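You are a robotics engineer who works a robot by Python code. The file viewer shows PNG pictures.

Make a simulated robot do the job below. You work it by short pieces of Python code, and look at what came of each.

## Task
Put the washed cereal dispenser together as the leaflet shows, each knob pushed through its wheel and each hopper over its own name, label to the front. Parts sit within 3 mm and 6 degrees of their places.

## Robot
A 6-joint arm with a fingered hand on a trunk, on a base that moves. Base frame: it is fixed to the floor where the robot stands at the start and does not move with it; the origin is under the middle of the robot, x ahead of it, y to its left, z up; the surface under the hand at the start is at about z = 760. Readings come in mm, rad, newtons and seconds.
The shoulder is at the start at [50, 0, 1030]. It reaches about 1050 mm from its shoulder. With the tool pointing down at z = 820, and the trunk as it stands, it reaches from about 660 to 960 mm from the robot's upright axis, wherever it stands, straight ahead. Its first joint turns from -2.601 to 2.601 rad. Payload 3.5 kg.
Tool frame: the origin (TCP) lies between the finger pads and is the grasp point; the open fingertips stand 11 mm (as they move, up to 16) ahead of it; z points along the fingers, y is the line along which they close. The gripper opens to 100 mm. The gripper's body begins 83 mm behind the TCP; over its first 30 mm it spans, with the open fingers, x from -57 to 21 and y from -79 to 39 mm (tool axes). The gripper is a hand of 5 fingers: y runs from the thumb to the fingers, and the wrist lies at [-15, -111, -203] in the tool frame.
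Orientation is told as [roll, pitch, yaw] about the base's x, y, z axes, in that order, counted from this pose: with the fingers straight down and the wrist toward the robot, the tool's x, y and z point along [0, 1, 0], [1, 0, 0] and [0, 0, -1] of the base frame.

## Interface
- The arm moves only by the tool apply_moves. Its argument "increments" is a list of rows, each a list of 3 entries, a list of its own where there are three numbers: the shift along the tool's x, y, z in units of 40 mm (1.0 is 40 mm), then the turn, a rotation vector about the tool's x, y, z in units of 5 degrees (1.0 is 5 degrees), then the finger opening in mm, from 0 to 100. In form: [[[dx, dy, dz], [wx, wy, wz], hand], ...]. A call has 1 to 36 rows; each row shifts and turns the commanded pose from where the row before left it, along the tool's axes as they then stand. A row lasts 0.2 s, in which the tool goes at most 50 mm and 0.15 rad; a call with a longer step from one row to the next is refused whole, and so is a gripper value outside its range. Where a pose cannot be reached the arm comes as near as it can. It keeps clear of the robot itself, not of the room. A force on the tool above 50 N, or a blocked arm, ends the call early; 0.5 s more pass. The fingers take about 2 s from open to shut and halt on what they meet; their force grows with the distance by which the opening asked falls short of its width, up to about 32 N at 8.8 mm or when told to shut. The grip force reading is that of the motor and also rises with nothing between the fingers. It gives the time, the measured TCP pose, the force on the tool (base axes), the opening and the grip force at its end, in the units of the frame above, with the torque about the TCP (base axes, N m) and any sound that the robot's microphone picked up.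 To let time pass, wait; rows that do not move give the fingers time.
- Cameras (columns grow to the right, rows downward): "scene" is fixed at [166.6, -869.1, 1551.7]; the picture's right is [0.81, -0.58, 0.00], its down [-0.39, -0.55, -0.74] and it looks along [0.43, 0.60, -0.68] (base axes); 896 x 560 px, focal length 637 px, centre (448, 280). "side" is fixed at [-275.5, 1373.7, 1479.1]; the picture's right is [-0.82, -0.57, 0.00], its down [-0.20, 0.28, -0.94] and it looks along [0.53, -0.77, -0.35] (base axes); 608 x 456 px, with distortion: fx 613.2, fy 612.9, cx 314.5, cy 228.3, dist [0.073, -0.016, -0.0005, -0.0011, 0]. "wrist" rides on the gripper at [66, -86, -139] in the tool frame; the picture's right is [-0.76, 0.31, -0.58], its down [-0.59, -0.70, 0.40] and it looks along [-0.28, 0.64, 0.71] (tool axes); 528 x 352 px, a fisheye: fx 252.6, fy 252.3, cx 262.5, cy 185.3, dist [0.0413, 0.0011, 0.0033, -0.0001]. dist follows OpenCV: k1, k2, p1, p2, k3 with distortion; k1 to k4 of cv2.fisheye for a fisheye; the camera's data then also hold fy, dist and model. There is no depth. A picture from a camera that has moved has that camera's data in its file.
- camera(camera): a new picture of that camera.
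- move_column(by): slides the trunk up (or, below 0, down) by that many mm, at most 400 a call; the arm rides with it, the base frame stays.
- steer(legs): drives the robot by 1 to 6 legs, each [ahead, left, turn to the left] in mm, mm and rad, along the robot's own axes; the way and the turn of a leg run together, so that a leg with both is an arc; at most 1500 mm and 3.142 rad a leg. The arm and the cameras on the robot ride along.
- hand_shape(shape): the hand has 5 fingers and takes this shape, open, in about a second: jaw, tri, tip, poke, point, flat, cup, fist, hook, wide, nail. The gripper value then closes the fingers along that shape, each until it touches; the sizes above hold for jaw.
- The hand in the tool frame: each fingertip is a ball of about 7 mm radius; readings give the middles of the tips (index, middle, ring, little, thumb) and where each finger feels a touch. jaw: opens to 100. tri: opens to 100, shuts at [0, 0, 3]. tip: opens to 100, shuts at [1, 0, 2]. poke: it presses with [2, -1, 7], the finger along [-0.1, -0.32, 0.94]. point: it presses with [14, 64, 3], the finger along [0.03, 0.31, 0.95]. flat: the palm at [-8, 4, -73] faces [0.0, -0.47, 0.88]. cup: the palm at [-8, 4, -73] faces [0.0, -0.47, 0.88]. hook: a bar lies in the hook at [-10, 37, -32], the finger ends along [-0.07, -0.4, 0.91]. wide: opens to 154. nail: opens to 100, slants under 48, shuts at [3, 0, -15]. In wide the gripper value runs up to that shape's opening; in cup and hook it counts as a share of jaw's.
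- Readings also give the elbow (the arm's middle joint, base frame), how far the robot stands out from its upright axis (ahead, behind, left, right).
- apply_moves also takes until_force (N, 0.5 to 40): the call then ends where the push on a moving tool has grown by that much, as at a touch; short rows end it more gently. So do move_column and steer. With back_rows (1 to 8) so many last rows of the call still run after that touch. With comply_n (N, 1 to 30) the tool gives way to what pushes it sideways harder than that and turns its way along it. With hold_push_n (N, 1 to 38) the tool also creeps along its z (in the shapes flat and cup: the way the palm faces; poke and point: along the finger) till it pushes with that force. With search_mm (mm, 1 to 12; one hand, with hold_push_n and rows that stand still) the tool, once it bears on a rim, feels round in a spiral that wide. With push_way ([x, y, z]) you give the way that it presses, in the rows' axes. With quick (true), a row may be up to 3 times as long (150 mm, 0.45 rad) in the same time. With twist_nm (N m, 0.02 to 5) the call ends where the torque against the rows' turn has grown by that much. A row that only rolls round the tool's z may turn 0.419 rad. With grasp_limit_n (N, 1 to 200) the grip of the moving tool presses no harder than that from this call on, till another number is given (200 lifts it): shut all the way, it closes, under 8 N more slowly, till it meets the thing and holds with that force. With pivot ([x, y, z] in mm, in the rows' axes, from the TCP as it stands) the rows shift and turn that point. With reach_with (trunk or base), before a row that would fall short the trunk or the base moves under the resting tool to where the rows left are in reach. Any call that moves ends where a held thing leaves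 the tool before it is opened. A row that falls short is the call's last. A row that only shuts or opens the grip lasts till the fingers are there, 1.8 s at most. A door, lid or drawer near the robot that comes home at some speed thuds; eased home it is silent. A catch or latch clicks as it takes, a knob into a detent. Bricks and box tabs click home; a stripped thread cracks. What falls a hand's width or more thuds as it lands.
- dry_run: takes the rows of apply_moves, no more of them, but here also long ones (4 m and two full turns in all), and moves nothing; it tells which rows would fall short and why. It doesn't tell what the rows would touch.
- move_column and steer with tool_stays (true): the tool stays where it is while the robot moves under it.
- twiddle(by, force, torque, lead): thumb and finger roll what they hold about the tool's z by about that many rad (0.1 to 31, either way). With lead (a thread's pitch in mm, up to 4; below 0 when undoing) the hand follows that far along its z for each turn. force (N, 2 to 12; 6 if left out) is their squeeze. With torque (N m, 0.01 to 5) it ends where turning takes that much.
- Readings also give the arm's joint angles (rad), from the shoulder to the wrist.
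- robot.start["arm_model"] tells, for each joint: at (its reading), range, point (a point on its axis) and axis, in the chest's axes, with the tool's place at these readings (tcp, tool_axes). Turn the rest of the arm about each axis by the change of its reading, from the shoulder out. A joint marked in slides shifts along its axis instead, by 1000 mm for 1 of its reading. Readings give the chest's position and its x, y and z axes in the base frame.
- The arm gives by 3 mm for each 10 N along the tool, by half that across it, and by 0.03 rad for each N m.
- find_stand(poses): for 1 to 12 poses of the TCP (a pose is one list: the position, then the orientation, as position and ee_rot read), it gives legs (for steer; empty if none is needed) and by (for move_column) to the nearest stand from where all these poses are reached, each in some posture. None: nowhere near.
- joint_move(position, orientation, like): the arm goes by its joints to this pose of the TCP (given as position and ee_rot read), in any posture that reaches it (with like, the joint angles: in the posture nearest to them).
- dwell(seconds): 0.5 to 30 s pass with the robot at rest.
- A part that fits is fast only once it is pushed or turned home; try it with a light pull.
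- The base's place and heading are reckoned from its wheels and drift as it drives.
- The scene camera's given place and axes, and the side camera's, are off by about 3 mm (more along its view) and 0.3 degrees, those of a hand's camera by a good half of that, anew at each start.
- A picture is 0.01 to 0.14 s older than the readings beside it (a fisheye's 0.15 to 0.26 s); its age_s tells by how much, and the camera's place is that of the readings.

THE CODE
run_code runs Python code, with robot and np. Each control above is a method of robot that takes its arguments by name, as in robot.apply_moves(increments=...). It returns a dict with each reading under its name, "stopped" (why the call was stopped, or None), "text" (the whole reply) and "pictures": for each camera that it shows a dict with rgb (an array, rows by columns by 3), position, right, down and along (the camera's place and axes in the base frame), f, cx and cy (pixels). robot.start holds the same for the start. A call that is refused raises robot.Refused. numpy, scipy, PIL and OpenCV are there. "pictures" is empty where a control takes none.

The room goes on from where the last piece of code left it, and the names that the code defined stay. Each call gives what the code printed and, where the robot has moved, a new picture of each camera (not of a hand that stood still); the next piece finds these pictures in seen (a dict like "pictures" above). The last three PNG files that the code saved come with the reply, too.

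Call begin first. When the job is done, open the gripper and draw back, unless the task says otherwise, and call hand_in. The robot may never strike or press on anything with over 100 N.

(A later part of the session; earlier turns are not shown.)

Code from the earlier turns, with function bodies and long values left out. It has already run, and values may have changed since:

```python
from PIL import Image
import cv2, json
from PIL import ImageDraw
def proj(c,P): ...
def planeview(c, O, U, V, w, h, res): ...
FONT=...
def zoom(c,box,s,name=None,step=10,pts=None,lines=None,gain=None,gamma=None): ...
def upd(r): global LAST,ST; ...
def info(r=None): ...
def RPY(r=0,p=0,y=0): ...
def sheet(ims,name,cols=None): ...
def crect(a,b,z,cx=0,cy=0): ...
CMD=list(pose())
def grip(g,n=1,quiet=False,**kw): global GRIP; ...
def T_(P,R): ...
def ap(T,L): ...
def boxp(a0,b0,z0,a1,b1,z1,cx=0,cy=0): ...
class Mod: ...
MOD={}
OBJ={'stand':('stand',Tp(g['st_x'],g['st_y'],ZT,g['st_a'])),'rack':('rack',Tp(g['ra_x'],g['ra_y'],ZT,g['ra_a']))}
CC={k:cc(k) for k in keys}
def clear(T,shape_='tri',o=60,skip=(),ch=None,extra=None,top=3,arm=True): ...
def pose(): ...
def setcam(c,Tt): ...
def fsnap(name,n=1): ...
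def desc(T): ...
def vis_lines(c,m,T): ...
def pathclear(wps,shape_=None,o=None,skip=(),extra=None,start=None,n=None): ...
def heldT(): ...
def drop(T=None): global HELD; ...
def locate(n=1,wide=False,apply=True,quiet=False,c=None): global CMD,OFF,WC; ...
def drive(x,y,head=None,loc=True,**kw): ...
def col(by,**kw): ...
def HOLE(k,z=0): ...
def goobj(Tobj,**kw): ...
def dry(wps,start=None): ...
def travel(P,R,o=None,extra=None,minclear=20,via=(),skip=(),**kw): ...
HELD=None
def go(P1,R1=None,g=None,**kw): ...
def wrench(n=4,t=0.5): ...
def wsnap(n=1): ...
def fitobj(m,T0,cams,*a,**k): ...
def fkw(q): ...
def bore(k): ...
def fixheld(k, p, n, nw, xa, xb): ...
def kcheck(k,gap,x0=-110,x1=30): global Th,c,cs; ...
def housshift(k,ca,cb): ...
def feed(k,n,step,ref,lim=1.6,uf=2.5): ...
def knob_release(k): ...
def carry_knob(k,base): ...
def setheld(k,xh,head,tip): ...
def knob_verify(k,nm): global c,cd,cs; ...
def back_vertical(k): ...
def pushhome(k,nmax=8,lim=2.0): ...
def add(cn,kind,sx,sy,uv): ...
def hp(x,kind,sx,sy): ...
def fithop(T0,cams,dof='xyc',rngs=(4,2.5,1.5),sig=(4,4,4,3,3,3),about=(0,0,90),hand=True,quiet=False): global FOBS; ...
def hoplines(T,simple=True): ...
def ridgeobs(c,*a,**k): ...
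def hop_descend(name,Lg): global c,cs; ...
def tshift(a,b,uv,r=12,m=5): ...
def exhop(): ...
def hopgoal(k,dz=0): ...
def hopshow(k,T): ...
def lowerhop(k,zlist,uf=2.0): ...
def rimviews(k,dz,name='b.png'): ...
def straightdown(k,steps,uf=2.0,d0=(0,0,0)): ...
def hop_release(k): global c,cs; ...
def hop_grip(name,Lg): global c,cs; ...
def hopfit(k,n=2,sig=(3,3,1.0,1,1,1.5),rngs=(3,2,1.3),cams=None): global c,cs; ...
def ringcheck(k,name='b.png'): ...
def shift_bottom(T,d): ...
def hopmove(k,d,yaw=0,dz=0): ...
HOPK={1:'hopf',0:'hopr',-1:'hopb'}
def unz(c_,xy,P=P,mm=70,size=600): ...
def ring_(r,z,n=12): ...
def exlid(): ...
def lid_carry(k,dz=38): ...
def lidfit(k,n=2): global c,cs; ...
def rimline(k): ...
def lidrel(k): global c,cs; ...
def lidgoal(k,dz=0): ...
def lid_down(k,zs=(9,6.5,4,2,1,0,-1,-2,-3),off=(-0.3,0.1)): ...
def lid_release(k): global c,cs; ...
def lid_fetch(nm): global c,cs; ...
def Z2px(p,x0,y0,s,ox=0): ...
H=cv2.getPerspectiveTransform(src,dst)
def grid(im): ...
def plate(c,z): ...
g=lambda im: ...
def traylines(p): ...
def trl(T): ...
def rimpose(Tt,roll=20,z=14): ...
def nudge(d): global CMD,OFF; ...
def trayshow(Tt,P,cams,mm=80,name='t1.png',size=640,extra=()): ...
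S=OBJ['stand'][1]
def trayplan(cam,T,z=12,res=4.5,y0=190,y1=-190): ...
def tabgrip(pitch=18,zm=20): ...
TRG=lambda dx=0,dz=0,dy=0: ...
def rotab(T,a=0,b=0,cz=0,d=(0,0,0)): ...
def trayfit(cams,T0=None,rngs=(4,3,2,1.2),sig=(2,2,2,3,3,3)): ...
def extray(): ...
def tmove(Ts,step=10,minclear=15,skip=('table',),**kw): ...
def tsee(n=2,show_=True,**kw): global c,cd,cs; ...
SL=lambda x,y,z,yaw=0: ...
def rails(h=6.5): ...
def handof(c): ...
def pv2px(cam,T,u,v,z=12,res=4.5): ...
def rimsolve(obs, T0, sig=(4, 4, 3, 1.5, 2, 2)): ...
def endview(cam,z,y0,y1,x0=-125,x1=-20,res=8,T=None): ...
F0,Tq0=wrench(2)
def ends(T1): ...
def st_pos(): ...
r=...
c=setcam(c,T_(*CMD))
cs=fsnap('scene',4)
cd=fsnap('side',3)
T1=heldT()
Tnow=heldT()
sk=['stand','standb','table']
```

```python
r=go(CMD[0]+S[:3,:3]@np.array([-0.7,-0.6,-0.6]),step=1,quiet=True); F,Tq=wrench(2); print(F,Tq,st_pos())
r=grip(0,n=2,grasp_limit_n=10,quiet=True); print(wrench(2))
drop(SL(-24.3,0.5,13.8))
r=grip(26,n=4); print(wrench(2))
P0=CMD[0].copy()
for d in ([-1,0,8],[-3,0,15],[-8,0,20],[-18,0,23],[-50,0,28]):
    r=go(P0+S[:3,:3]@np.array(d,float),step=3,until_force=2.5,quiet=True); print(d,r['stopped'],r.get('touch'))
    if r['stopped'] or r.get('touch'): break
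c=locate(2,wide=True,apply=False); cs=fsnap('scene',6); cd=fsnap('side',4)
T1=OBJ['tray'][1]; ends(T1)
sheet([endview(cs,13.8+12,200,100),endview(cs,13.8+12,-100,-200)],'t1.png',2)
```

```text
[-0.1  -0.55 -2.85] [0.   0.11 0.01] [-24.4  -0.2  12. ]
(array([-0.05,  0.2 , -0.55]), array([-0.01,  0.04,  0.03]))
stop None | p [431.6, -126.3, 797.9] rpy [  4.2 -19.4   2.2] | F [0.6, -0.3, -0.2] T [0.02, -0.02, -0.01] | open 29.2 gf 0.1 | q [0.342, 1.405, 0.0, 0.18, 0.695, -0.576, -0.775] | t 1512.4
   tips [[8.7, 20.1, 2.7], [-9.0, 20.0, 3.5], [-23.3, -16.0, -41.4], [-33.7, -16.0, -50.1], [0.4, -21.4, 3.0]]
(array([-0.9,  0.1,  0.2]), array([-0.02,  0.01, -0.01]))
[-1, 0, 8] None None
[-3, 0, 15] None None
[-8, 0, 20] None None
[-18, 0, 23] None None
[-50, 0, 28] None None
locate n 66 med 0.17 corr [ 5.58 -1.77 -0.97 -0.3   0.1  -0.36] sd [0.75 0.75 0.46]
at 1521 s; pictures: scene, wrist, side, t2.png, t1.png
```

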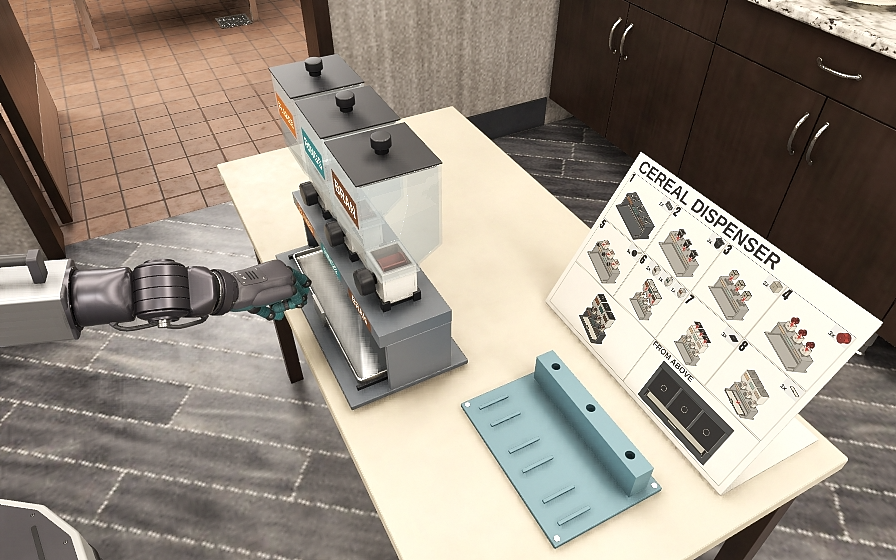

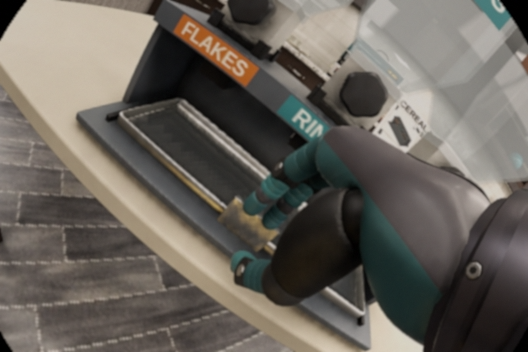

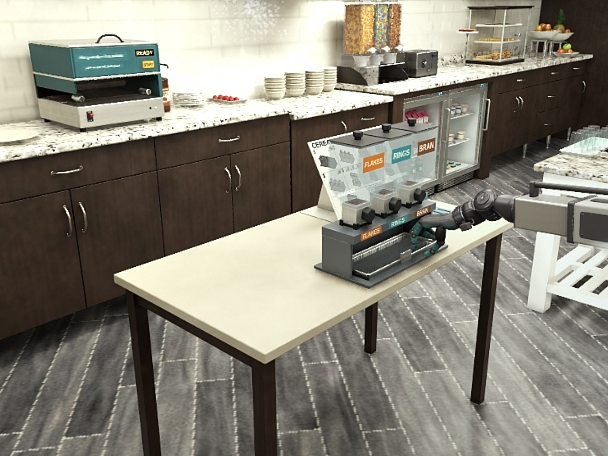

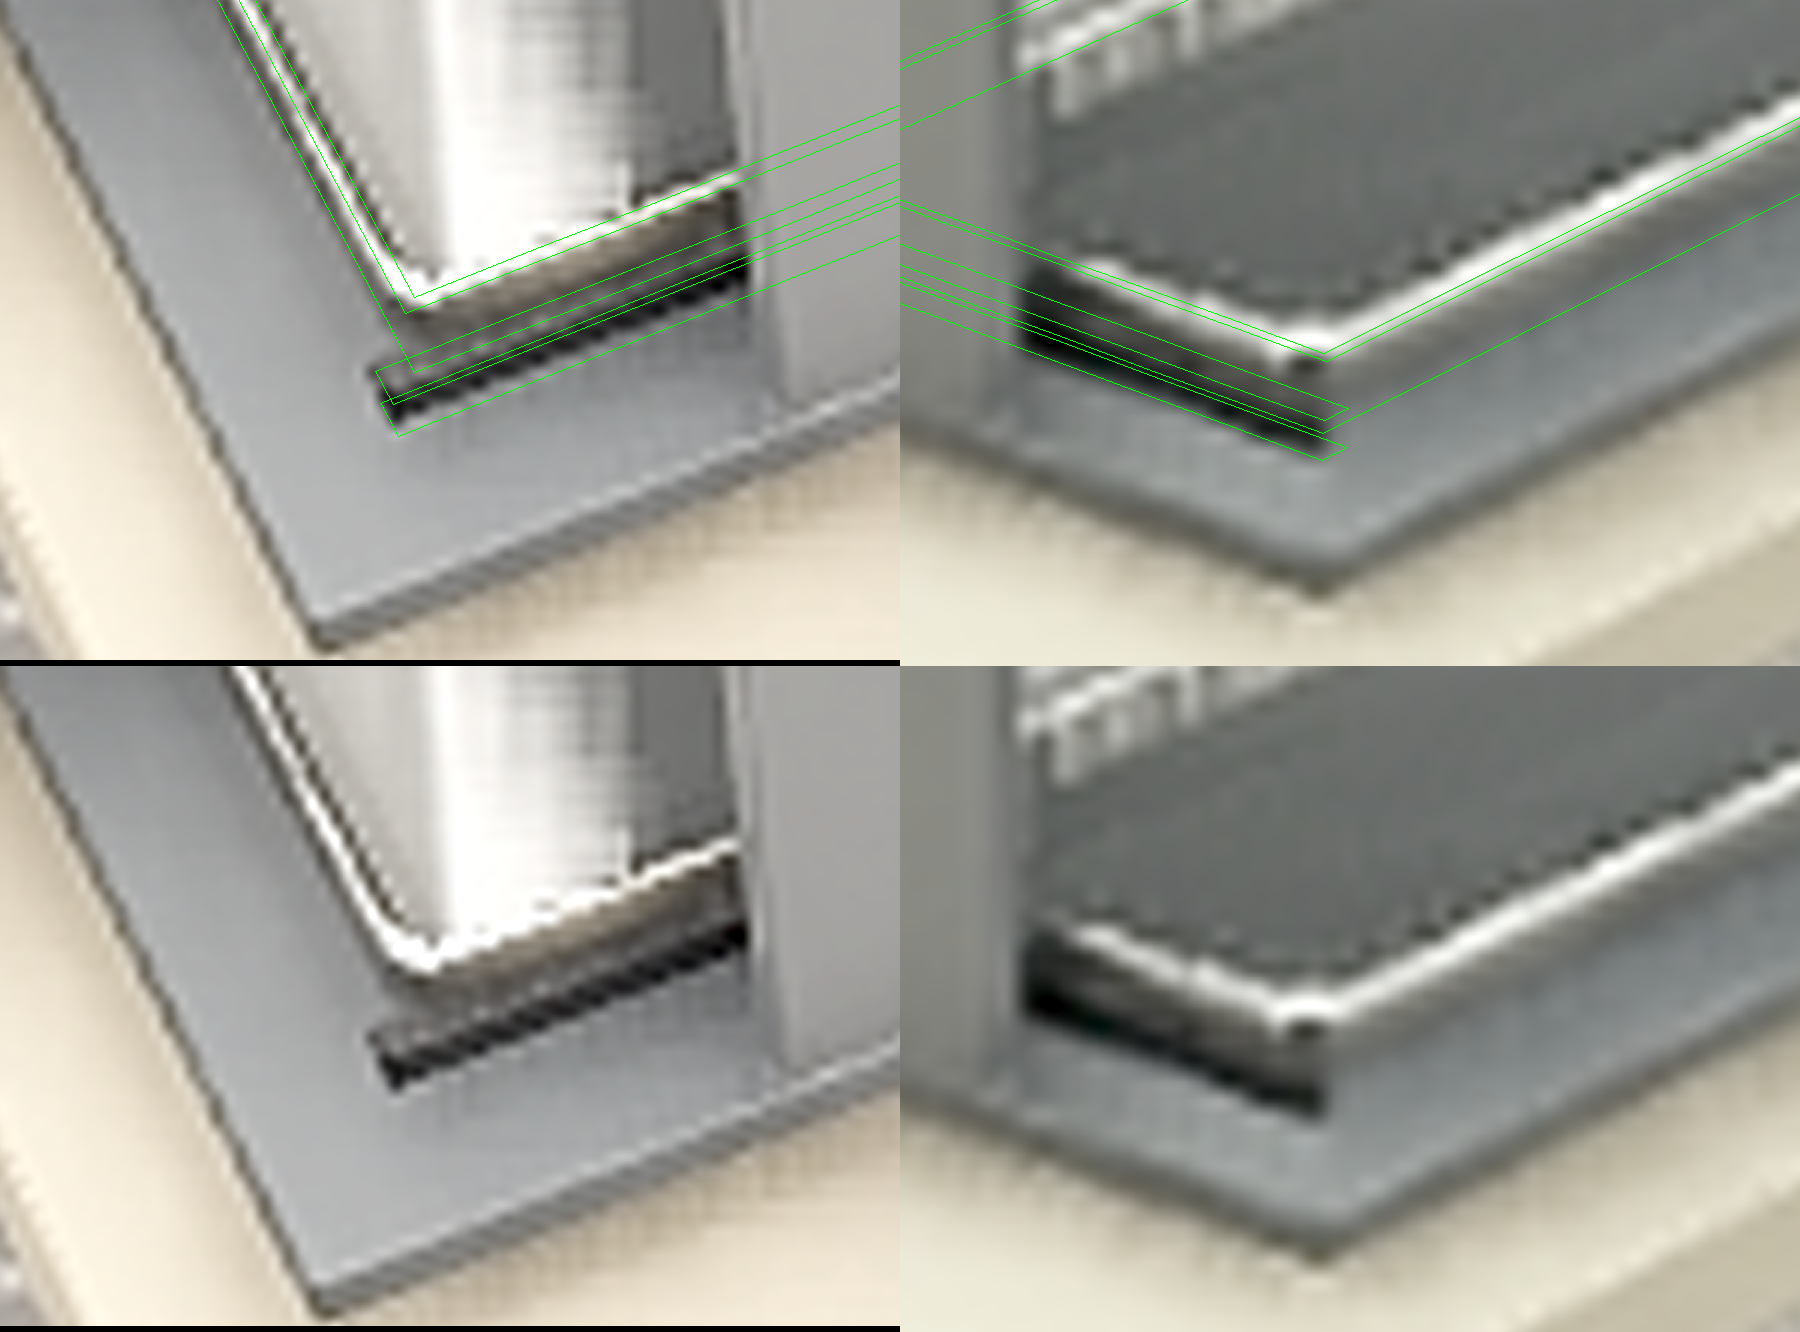

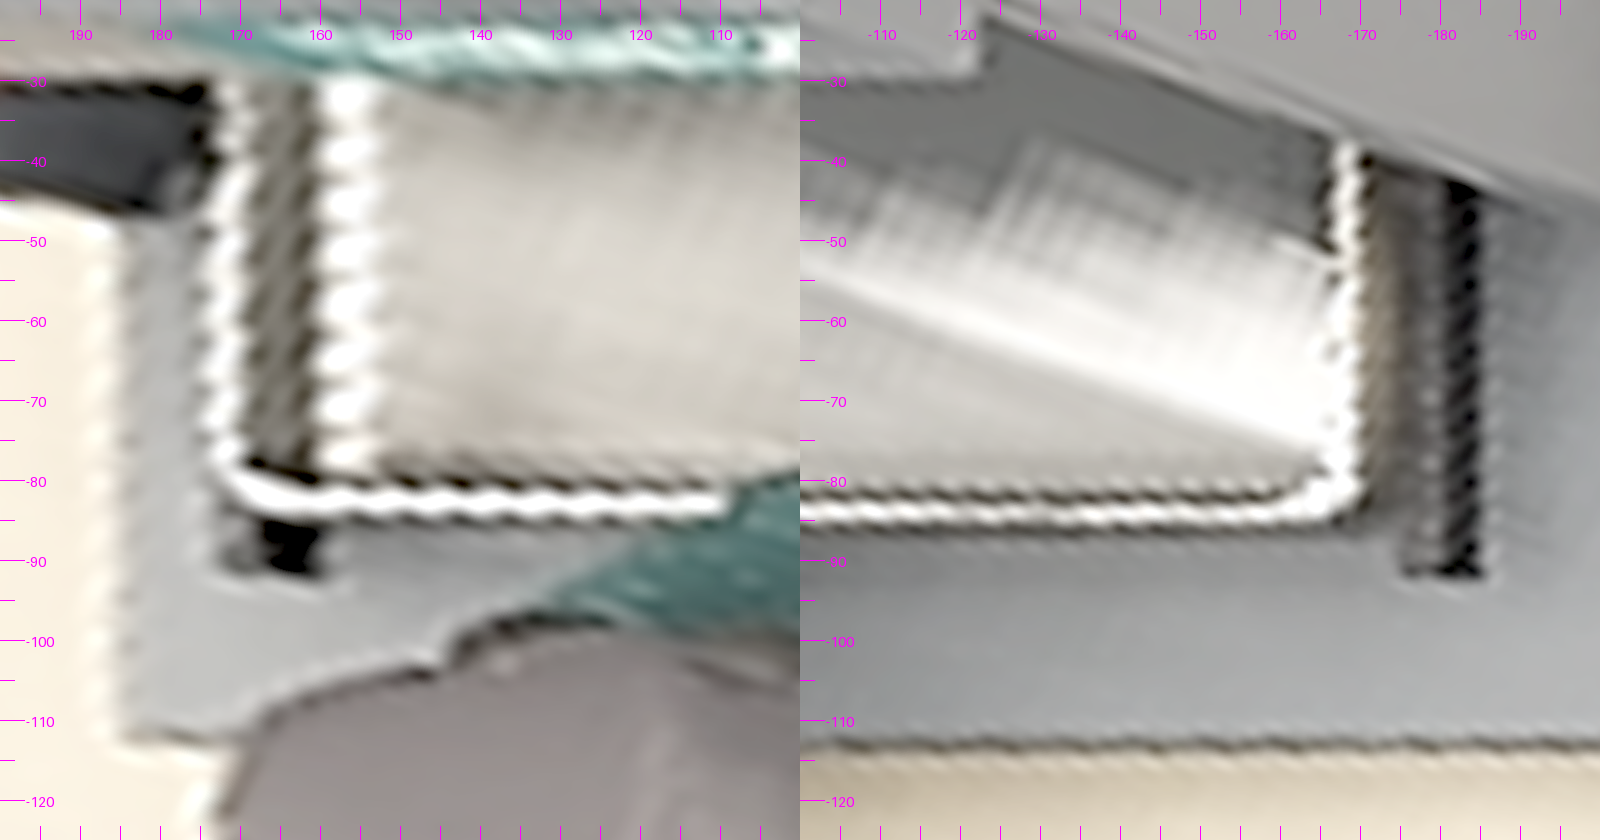

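```python
c=locate(2,wide=True)
OBJ['tray']=('tray',SL(-24.5,0.7,13.8,-0.2))
r=go(CMD[0]+S[:3,:3]@np.array([-45,0,25.]),step=10,until_force=4,quiet=True); print(r['stopped'])
r=drive(-405,-60,loc=False,until_force=15)
R=RPY(0,-12,-25); P=np.array([300,-200,935.])
print(dry([(P,R)]),pathclear([(P,R)],o=26))
r=travel(P,R,o=26,minclear=25,step=15); info(r)
c=locate(3,wide=True); CC['fin1']=c
zoom(c,(0,0,528,352),3,'t1.png',step=0,gamma=0.7)
```

```text
locate n 70 med 0.18 corr [ 5.59 -1.78 -0.94 -0.3   0.1  -0.34] sd [0.74 0.71 0.45]
None
stop None | p [335.1, -223.7, 850.7] rpy [  4.2 -19.5   2.3] | F [0.0, 0.1, -0.7] T [-0.01, -0.02, -0.03] | open 29.2 gf 0.1 | q [0.372, 1.471, 0.0, 0.08, 0.665, -0.646, -0.744] | t 1526.6
   base [-404.82  -61.8     0.84]
every row is in reach (73.3, 'stand', [-8, 44, -38], array([ 339., -222.,  851.]))
stop None | p [295.1, -201.0, 935.5] rpy [  0.1 -12.  -24.7] | F [0.3, -0.6, 0.5] T [-0.04, -0.03, 0.0] | open 29.2 gf 0.2 | q [0.183, 1.67, 0.0, 0.04, -0.269, -0.852, 0.356] | t 1528.4
locate n 83 med 0.23 corr [-1.37  2.65 -0.19 -0.    0.03 -0.11] sd [0.93 1.25 0.51]
at 1529 s; pictures: scene, wrist, side, t1.png
```

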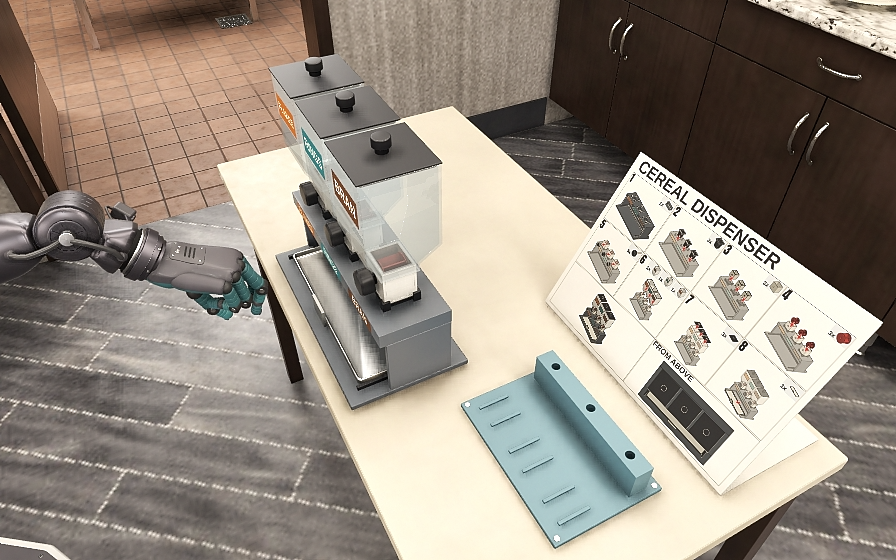

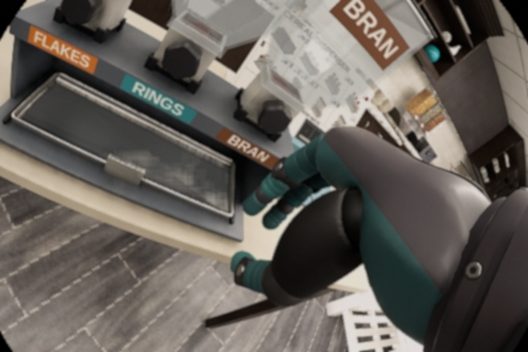

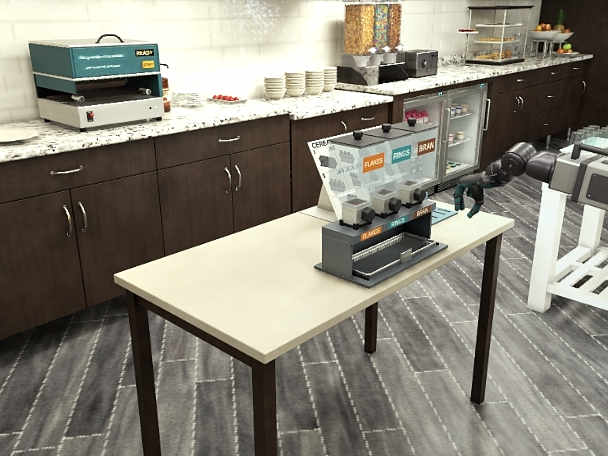

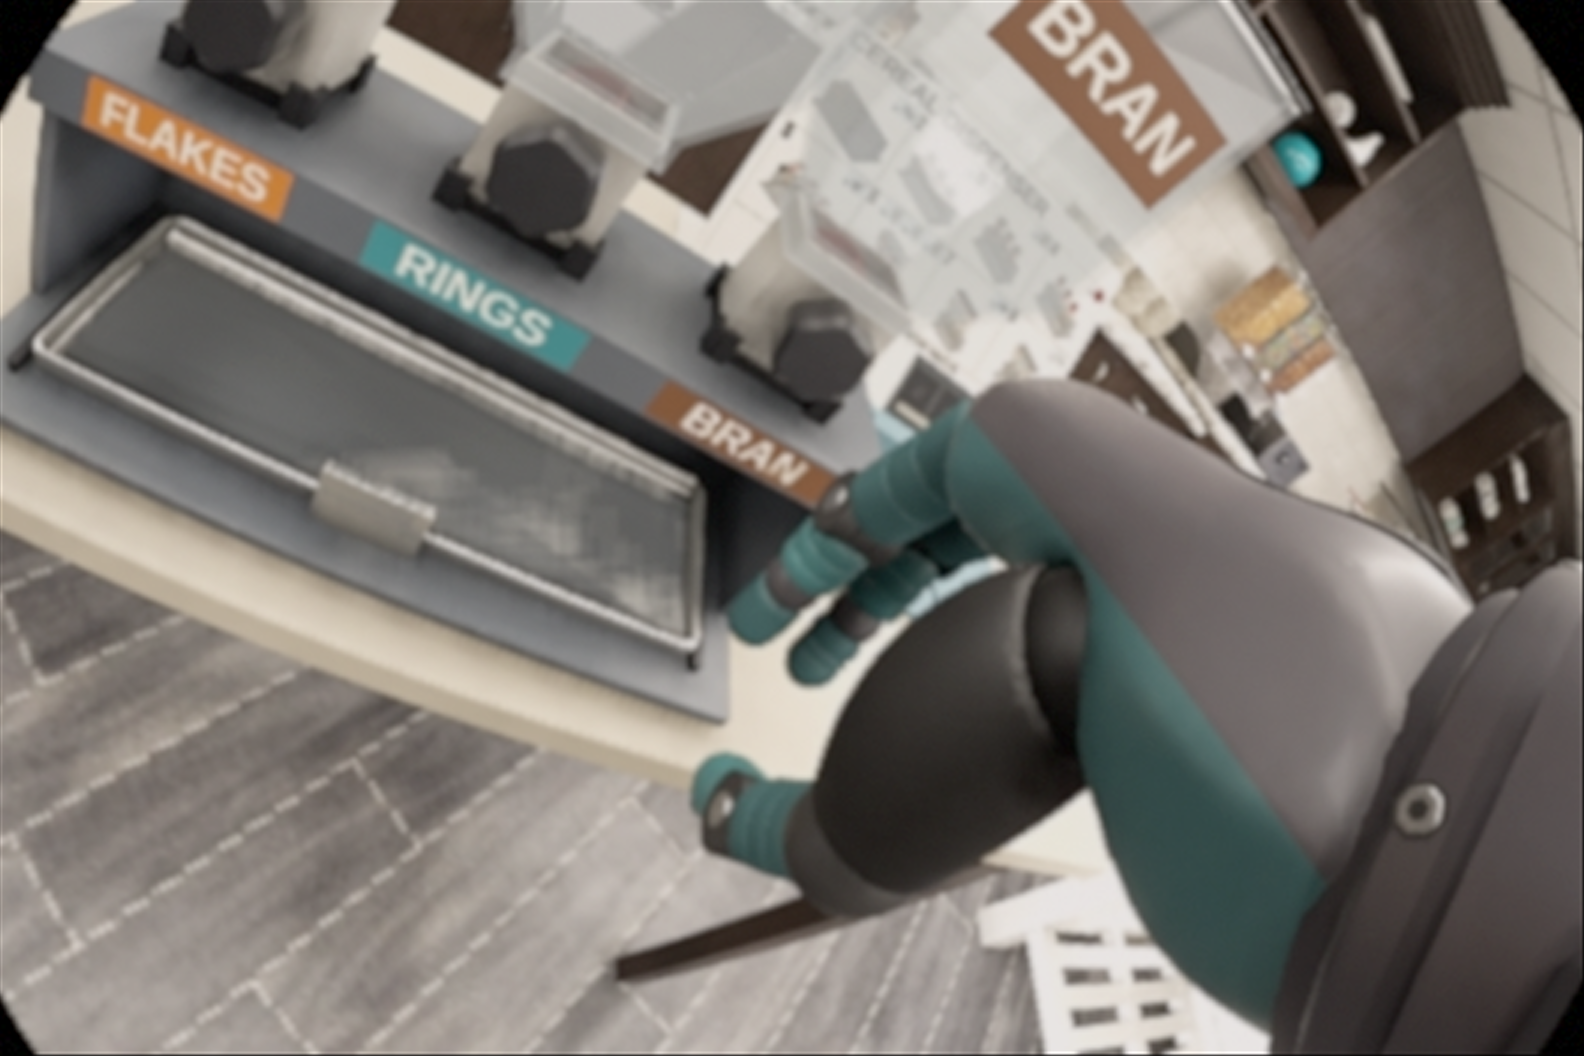

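```python
cs=fsnap('scene',10); CC['sc_f']=cs
a=CC['sc_l']['rgb'].astype(float); b=cs['rgb'].astype(float); b*=a[420:540,420:460].mean()/b[420:540,420:460].mean()
D=np.clip(np.abs(a-b).max(2)*4,0,255).astype(np.uint8)
dd=dict(cs); dd['rgb']=np.dstack([D]*3)
sheet([zoom(cs,(255,45,485,420),3.2,step=0),zoom(dd,(255,45,485,420),3.2,step=0)],'t1.png',2)
res=3.6
def grid2(im):
    I=Image.fromarray(im); d=ImageDraw.Draw(I)
    for x in (-110,-91,-85,35):
        v=(60-x)*res
        for u in range(0,I.width,120): d.line([(u,v),(u+18,v)],fill=(255,0,255))
    for y in (-170,170,25,-25):
        u=(210-y)*res
        for v in range(0,I.height,80): d.line([(u,v),(u,v+16)],fill=(255,0,255))
    return I
pv=lambda cam,z: grid2((255*(planeview(cam,ap(S,[60,210,z]),-S[:3,1],-S[:3,0],420,185,res)/255.)**0.7).astype(np.uint8))
sheet([pv(c,25.8),pv(cs,25.8)],'t2.png',1)
# which saved views show the leaflet's top view closely?
Pl=np.array([790,-545,800.])
for n,cam in CC.items():
    if cam.get('model')=='fisheye':
        uv=proj(cam,Pl)[0]; dist=np.linalg.norm(Pl-cam['position'])
        if 10<uv[0]<518 and 10<uv[1]<340 and dist<480: print(n,uv.round(),dist.round())
```

```text
w6 [229.  34.] 372.0
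w8 [229.  85.] 473.0
rk1 [176.  14.] 433.0
Traceback (most recent call last):
  File "code242", line 21, in <module>
    if cam.get('model')=='fisheye':
       ^^^^^^^
AttributeError: 'tuple' object has no attribute 'get'
at 1529 s; pictures: t1.png, t2.png
```

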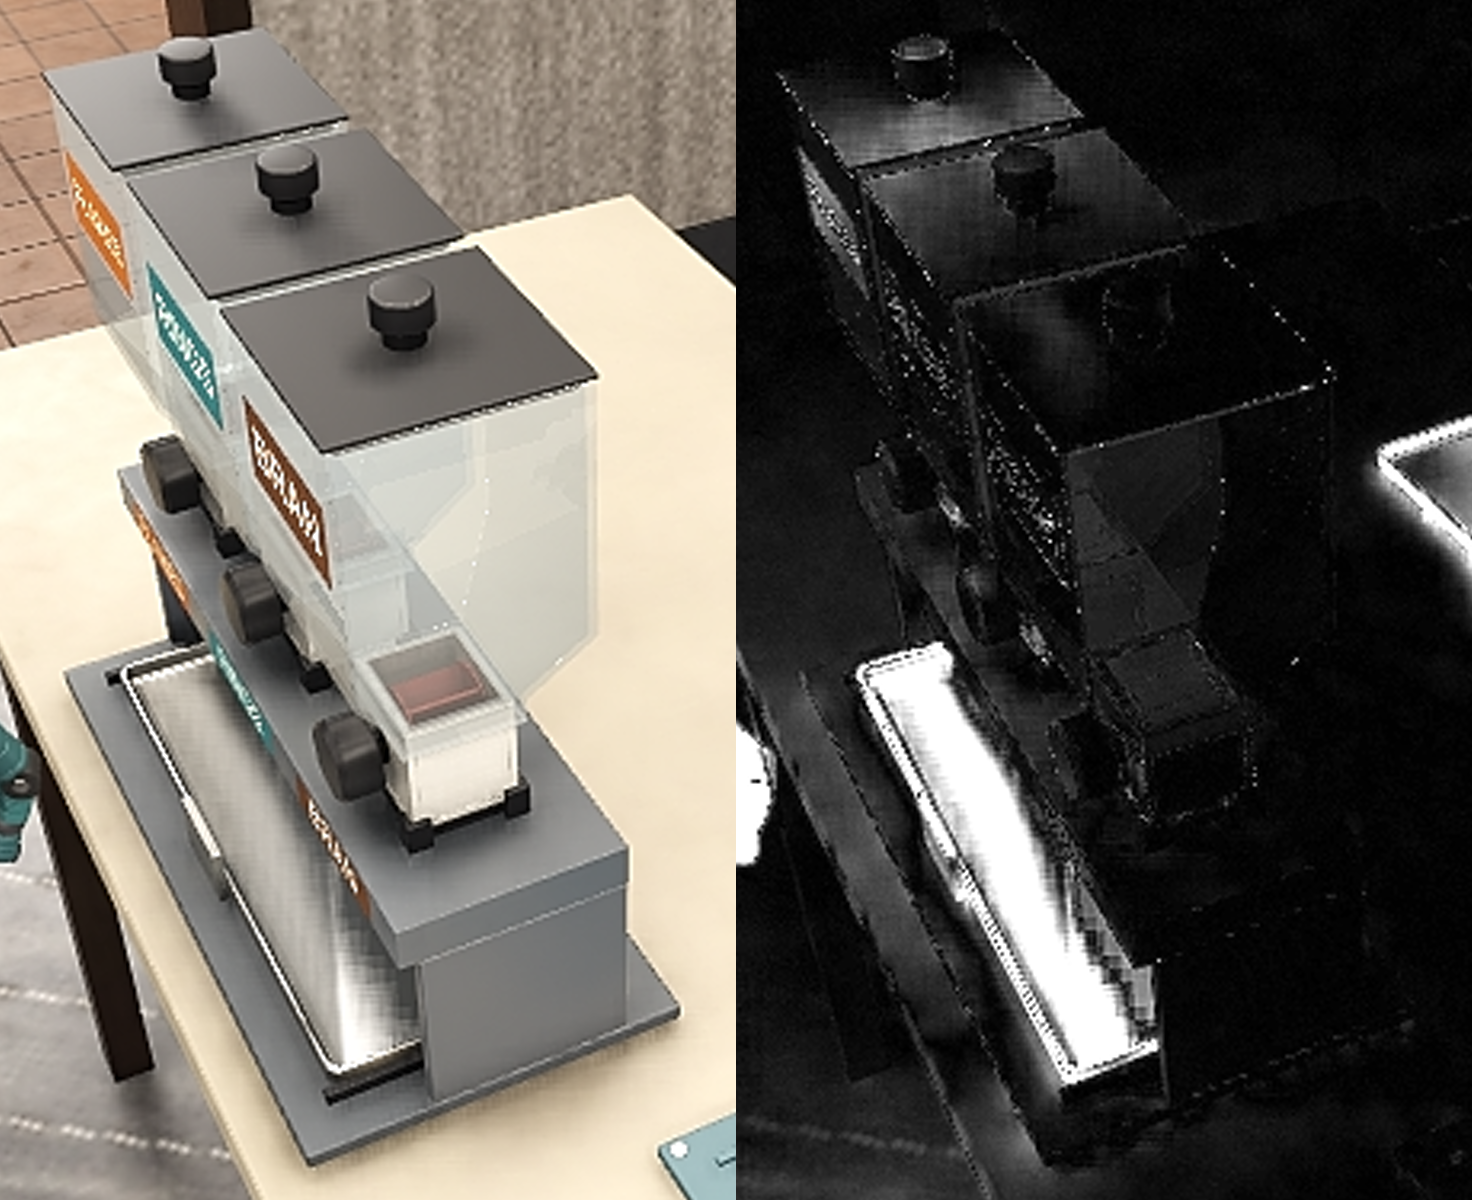

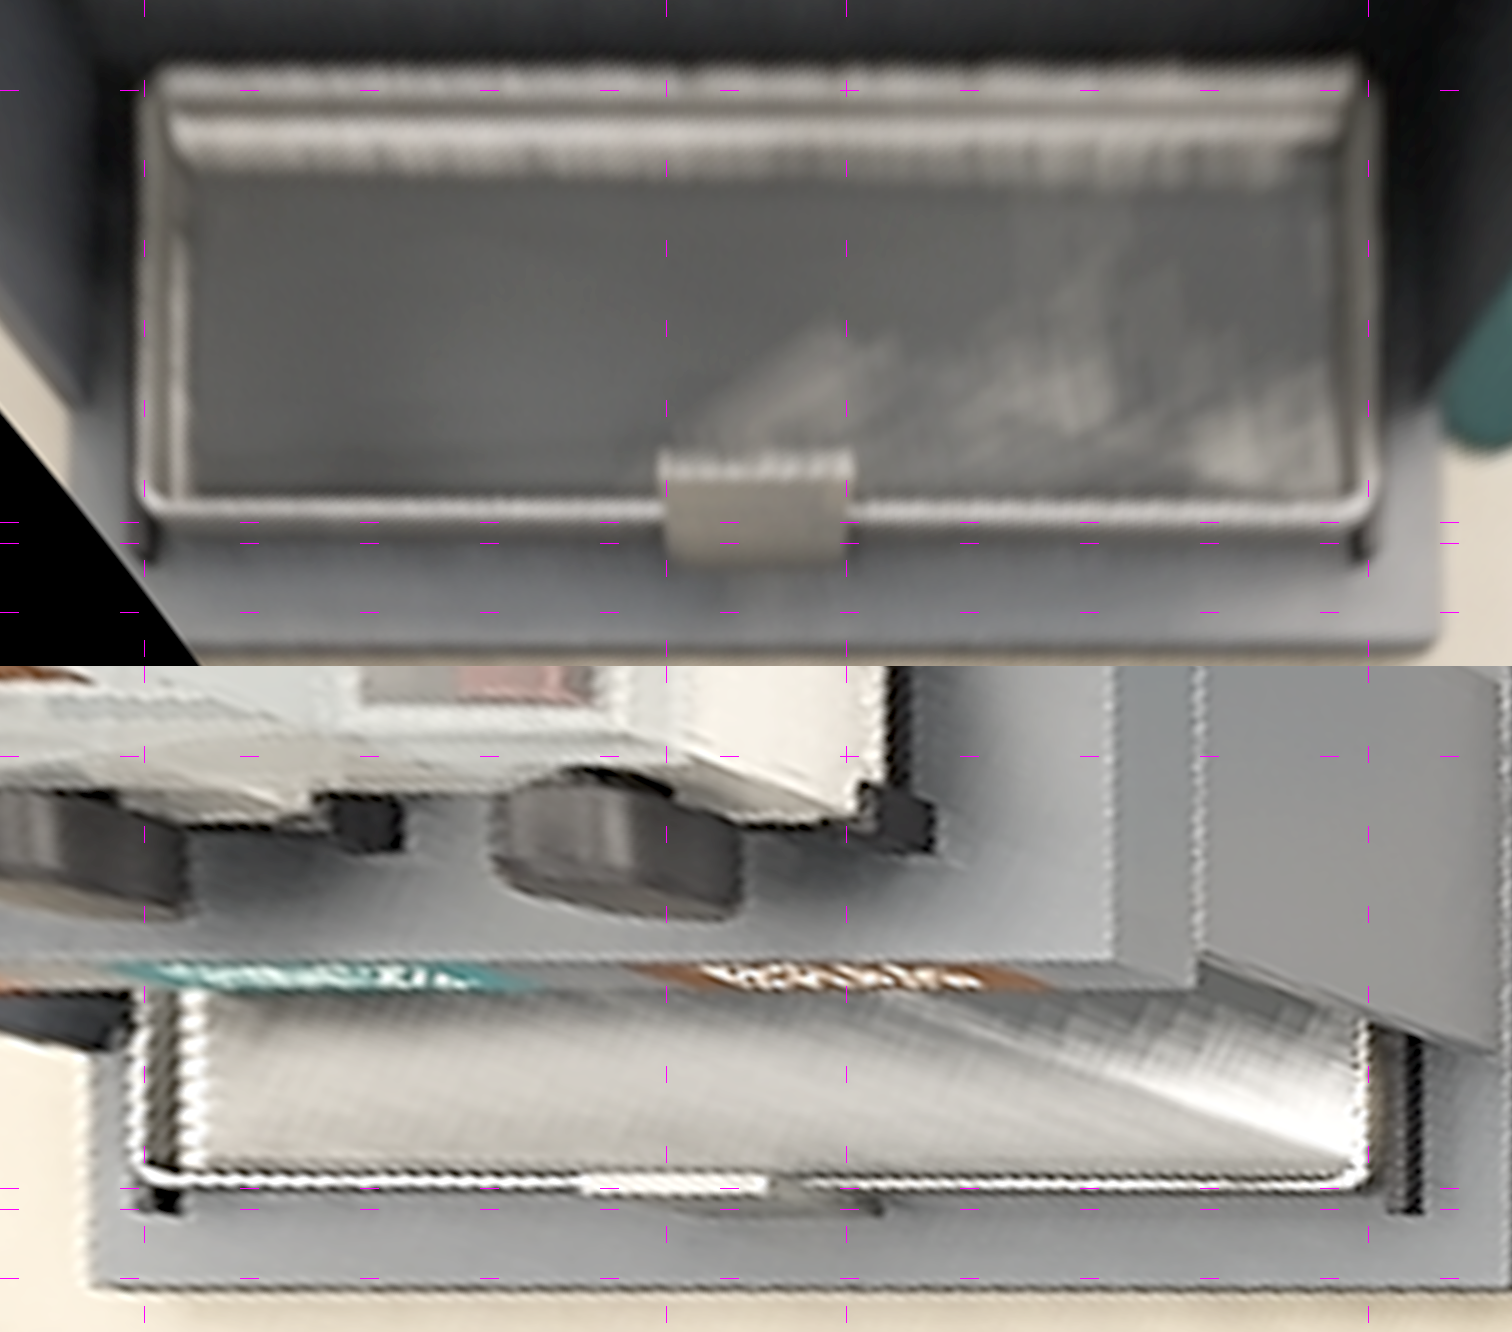

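```python
g_=(cs['rgb'].astype(float).mean(2)+CC['sc_l']['rgb'].astype(float).mean(2))/2
yy,xx=np.mgrid[345:470,630:735]; pts=np.stack([xx.ravel(),yy.ravel()],1).astype(np.float32)
q=cv2.perspectiveTransform(pts[None],H)[0]; X=90-(q[:,1]-60)/3; Y=200-(q[:,0]-60)/3; V=g_[yy.ravel(),xx.ravel()]
I=Image.new('RGB',(1700,900),'white'); d=ImageDraw.Draw(I)
def plot(sel,x0,x1,top,col):
    for x,v in zip(X[sel],V[sel]):
        if x0<x<x1: u=(x-x0)/(x1-x0)*1700; w=top+400-v*1.5; d.ellipse([u-2,w-2,u+2,w+2],fill=col)
    for x in range(int(x0),int(x1),5):
        u=(x-x0)/(x1-x0)*1700; d.line([(u,top),(u,top+400)],fill=(200,200,200)); d.text((u+2,top+402),str(x),fill=(0,0,0),font=FONT)
plot((np.abs(Y)<18),-120,-40,0,(255,0,0)); plot((np.abs(Y)>32)&(np.abs(Y)<52)|(np.abs(Y)>75)&(np.abs(Y)<155),-120,-40,0,(0,0,255))
plot((np.abs(Y)>28)&(np.abs(Y)<50)|(np.abs(Y)>78)&(np.abs(Y)<100)|(np.abs(Y)>150)&(np.abs(Y)<170),20,100,450,(0,0,255))
I.save('t1.png')
```

```text
at 1529 s; pictures: t1.png
```

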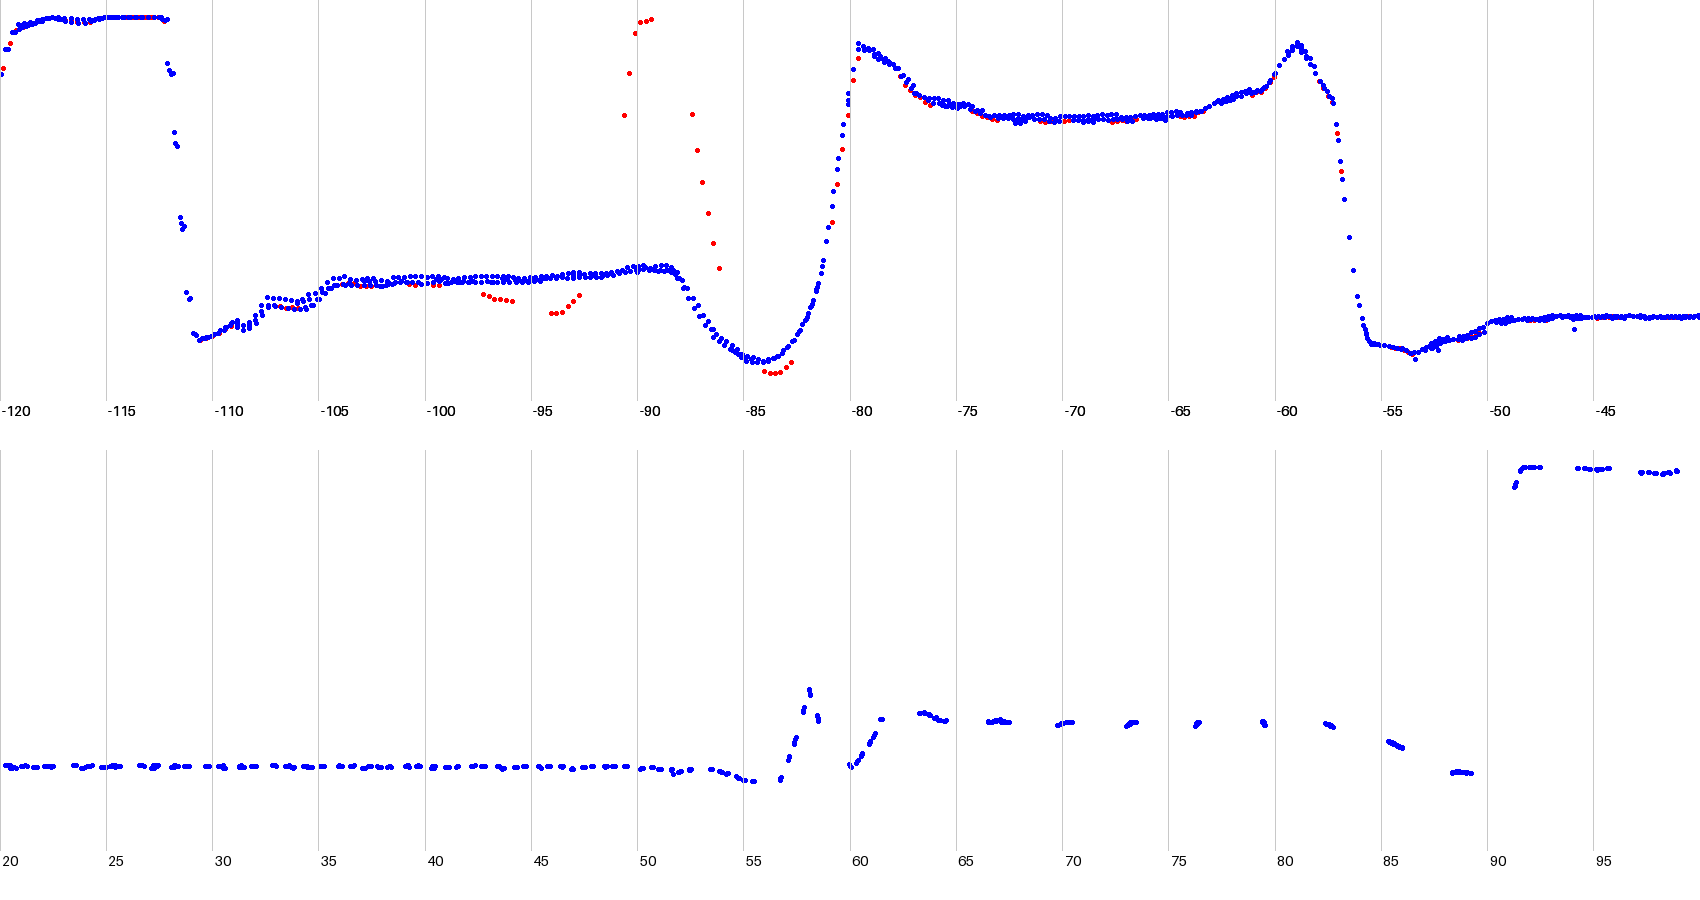

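```python
R=RPY(0,-5,5); P=np.array([255,150,1010.])
wp=[(np.array([275,-190,1000.]),CMD[1]),(np.array([270,-40,1010.]),RPY(0,-8,-10)),(P,R)]
print(dry(wp),pathclear(wp,o=100))
if 'every row' in dry(wp):
    r=travel(P,R,o=26,via=wp[:-1],minclear=40,step=20); info(r)
    r=grip(100,n=8)
r=upd(robot.dwell(seconds=2))
cs2=fsnap('scene',6); cd2=fsnap('side',6)
for n,k in (('li1',1),('li3',0),('li2',-1)):
    T=fitobj('lid',OBJ[n][1],[cs2],'xyc',skip=[n]+list(HOPK.values()),quiet=True); print(n,desc(np.linalg.inv(HOLE(k,56+180-8.2))@T))
sheet([zoom(cs2,(255,45,485,420),2.4,step=0),zoom(cd2,(305,110,460,300),4.7,step=0)],'t1.png',2)
```

```text
every row is in reach (84.6, 'hopb', [10, 62, -38], array([ 279., -191.,  989.]))
stop None | p [250.5, 147.5, 1010.0] rpy [-0.1 -5.2  5.4] | F [1.3, 0.0, -0.3] T [-0.03, 0.0, 0.02] | open 29.2 gf 0.1 | q [-0.347, 1.84, 0.0, 0.056, -0.201, -1.133, 0.291] | t 1534.2
stop None | p [250.5, 147.6, 1010.0] rpy [-0.1 -5.2  5.4] | F [-0.2, -0.5, -0.7] T [0.02, 0.01, 0.01] | open 99.4 gf 0.0 | q [-0.347, 1.84, 0.0, 0.056, -0.201, -1.134, 0.291] | t 1537.2
   tips [[8.4, 55.5, -0.3], [-8.1, 57.0, 4.0], [-23.3, -16.0, -41.4], [-32.5, -15.9, -48.3], [-0.2, -58.6, 3.3]]
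li1 [ 0.08  3.96  1.77  0.76  0.19 -0.78]
li3 [ 1.04  0.    1.34  0.61  0.09 -0.57]
li2 [ 0.8   0.16  1.05  0.8   0.14 -0.21]
at 1539 s; pictures: scene, wrist, side, t1.png
```

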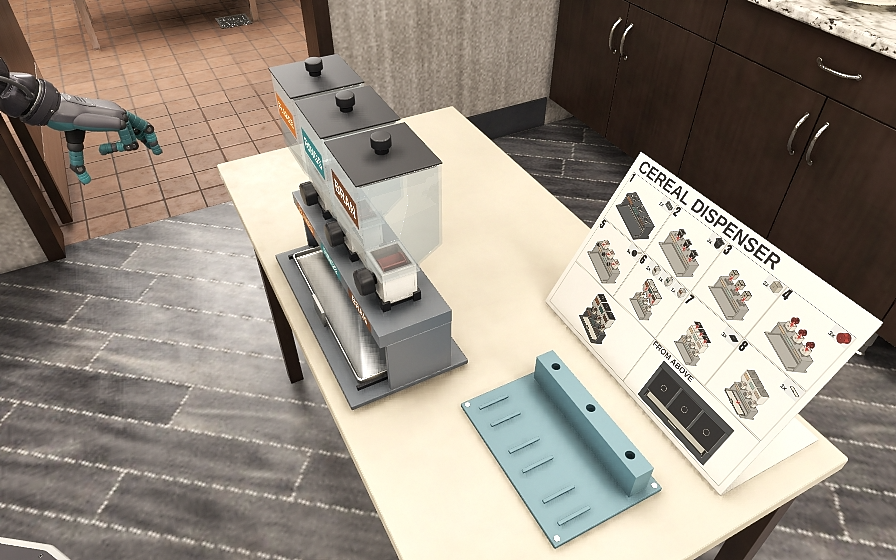

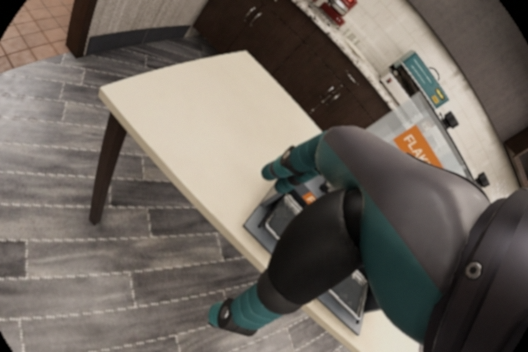

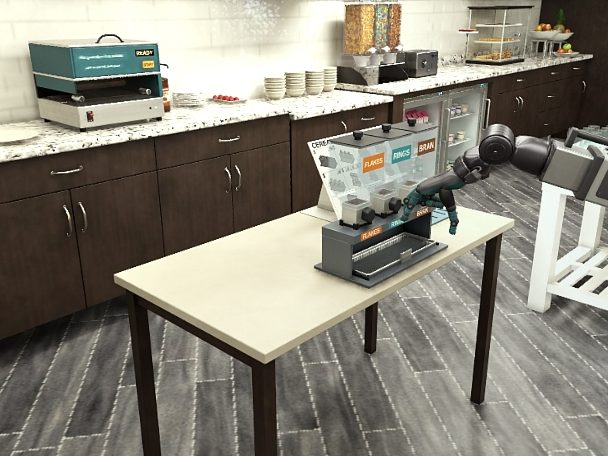

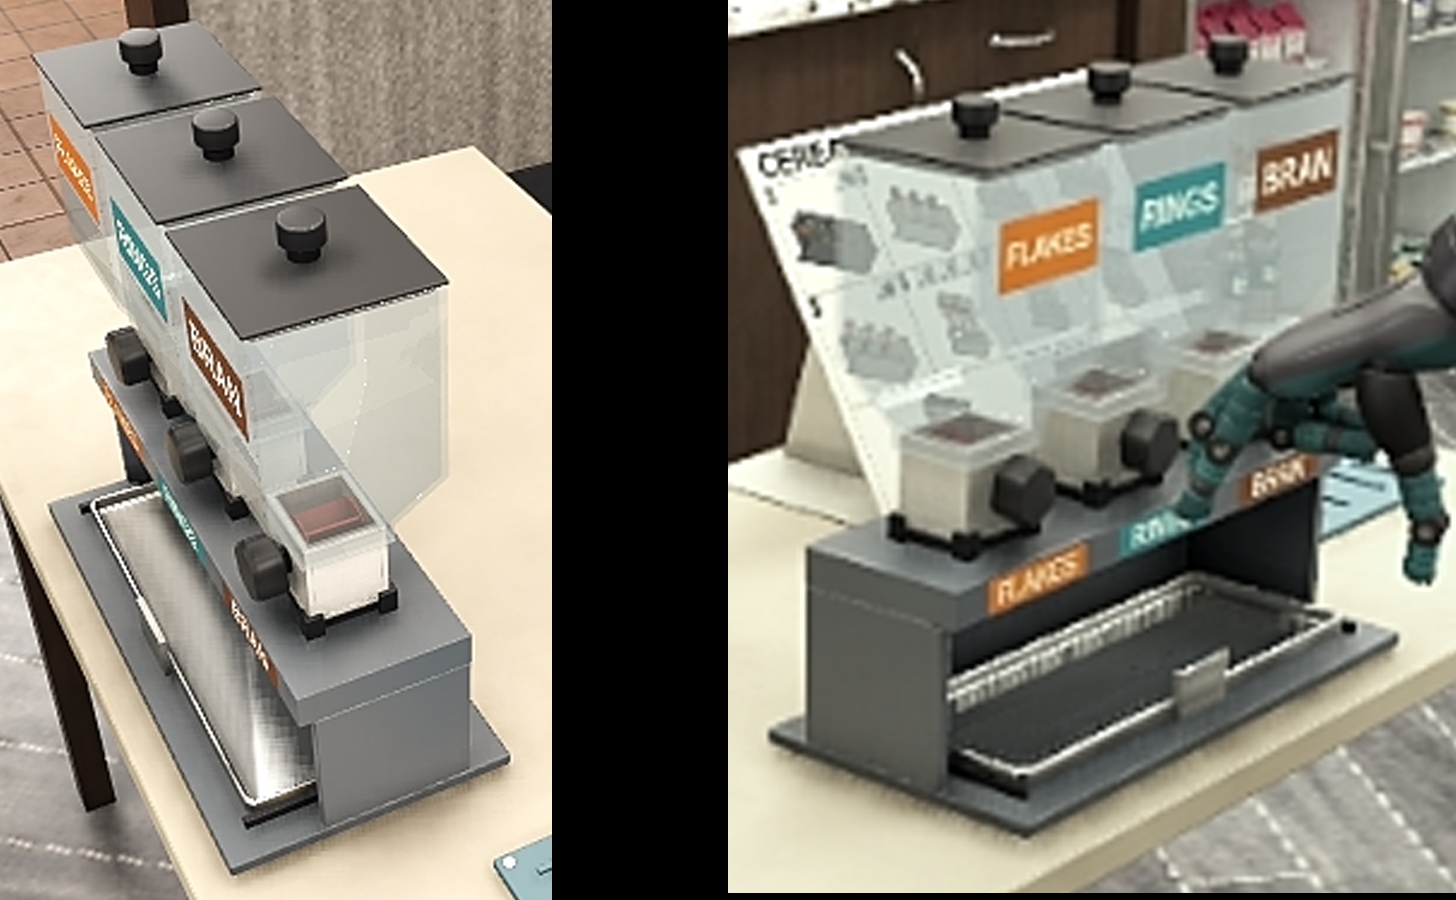

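```python
r=grip(30,n=8,quiet=True)
r=col(148)
r=go(np.array([CMD[0][0]+20,150,1270.]),RPY(0,0,0),step=20,quiet=True,tol=14); info(r)
r=drive(-200,30,loc=False,until_force=15)
P=np.array([560,-130,1265.]); R=RPY(0,12,-8)
print(dry([(P,R)]),pathclear([(P,R)],o=30))
r=travel(P,R,o=30,minclear=50,step=20); info(r)
c=locate(3,wide=True); c=locate(3,wide=True); CC['fin2']=c
L=[]
for k in (1,0,-1): L+=vis_lines(c,'lid',HOLE(k,56+180-8.2+1))
for n in ('stand','table','rack'): L+=vis_lines(c,*OBJ[n])
zoom(c,(0,0,528,352),3,'t1.png',step=0,lines=L,gamma=0.8)
```

```text
stop None | p [250.3, 147.5, 1156.8] rpy [-0.1 -5.   5.4] | F [-0.1, 0.3, 0.4] T [-0.01, 0.01, -0.01] | open 30.3 gf 0.0 | q [-0.346, 1.84, 0.0, 0.058, -0.201, -1.133, 0.291] | t 1544.7
   chest [-408.5, -66.5, 1206.4]
stop None | p [270.4, 147.1, 1270.3] rpy [-0.2 -0.3  0.3] | F [-0.5, -0.1, -0.9] T [-0.01, -0.01, 0.0] | open 30.4 gf 0.0 | q [-0.344, 2.019, 0.0, 0.134, -0.218, -1.405, 0.325] | t 1546.4
stop None | p [477.6, 230.8, 1271.2] rpy [0.1 0.1 0.1] | F [-0.3, -0.7, -0.1] T [0.02, -0.02, -0.03] | open 30.4 gf 0.0 | q [-0.342, 2.021, 0.0, 0.134, -0.211, -1.41, 0.325] | t 1551.4
   base [-198.72   27.17    0.55]
every row is in reach (90.3, 'li1', [-8, 23, 4], array([ 533.,   -1., 1267.]))
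stop None | p [558.6, -130.1, 1262.7] rpy [ 0.2 12.1 -7.7] | F [-1.1, 0.5, 0.1] T [-0.01, 0.0, -0.02] | open 30.4 gf 0.1 | q [0.258, 1.97, 0.0, 0.236, 0.051, -1.538, -0.096] | t 1556.2
locate n 133 med 0.09 corr [-0.32  3.57 -1.67  0.24  0.05  0.07] sd [1.28 2.29 0.59]
locate n 133 med 0.09 corr [-0.05 -0.29 -0.29  0.03 -0.01  0.01] sd [1.28 2.29 0.59]
at 1557 s; pictures: scene, wrist, side, t1.png
```

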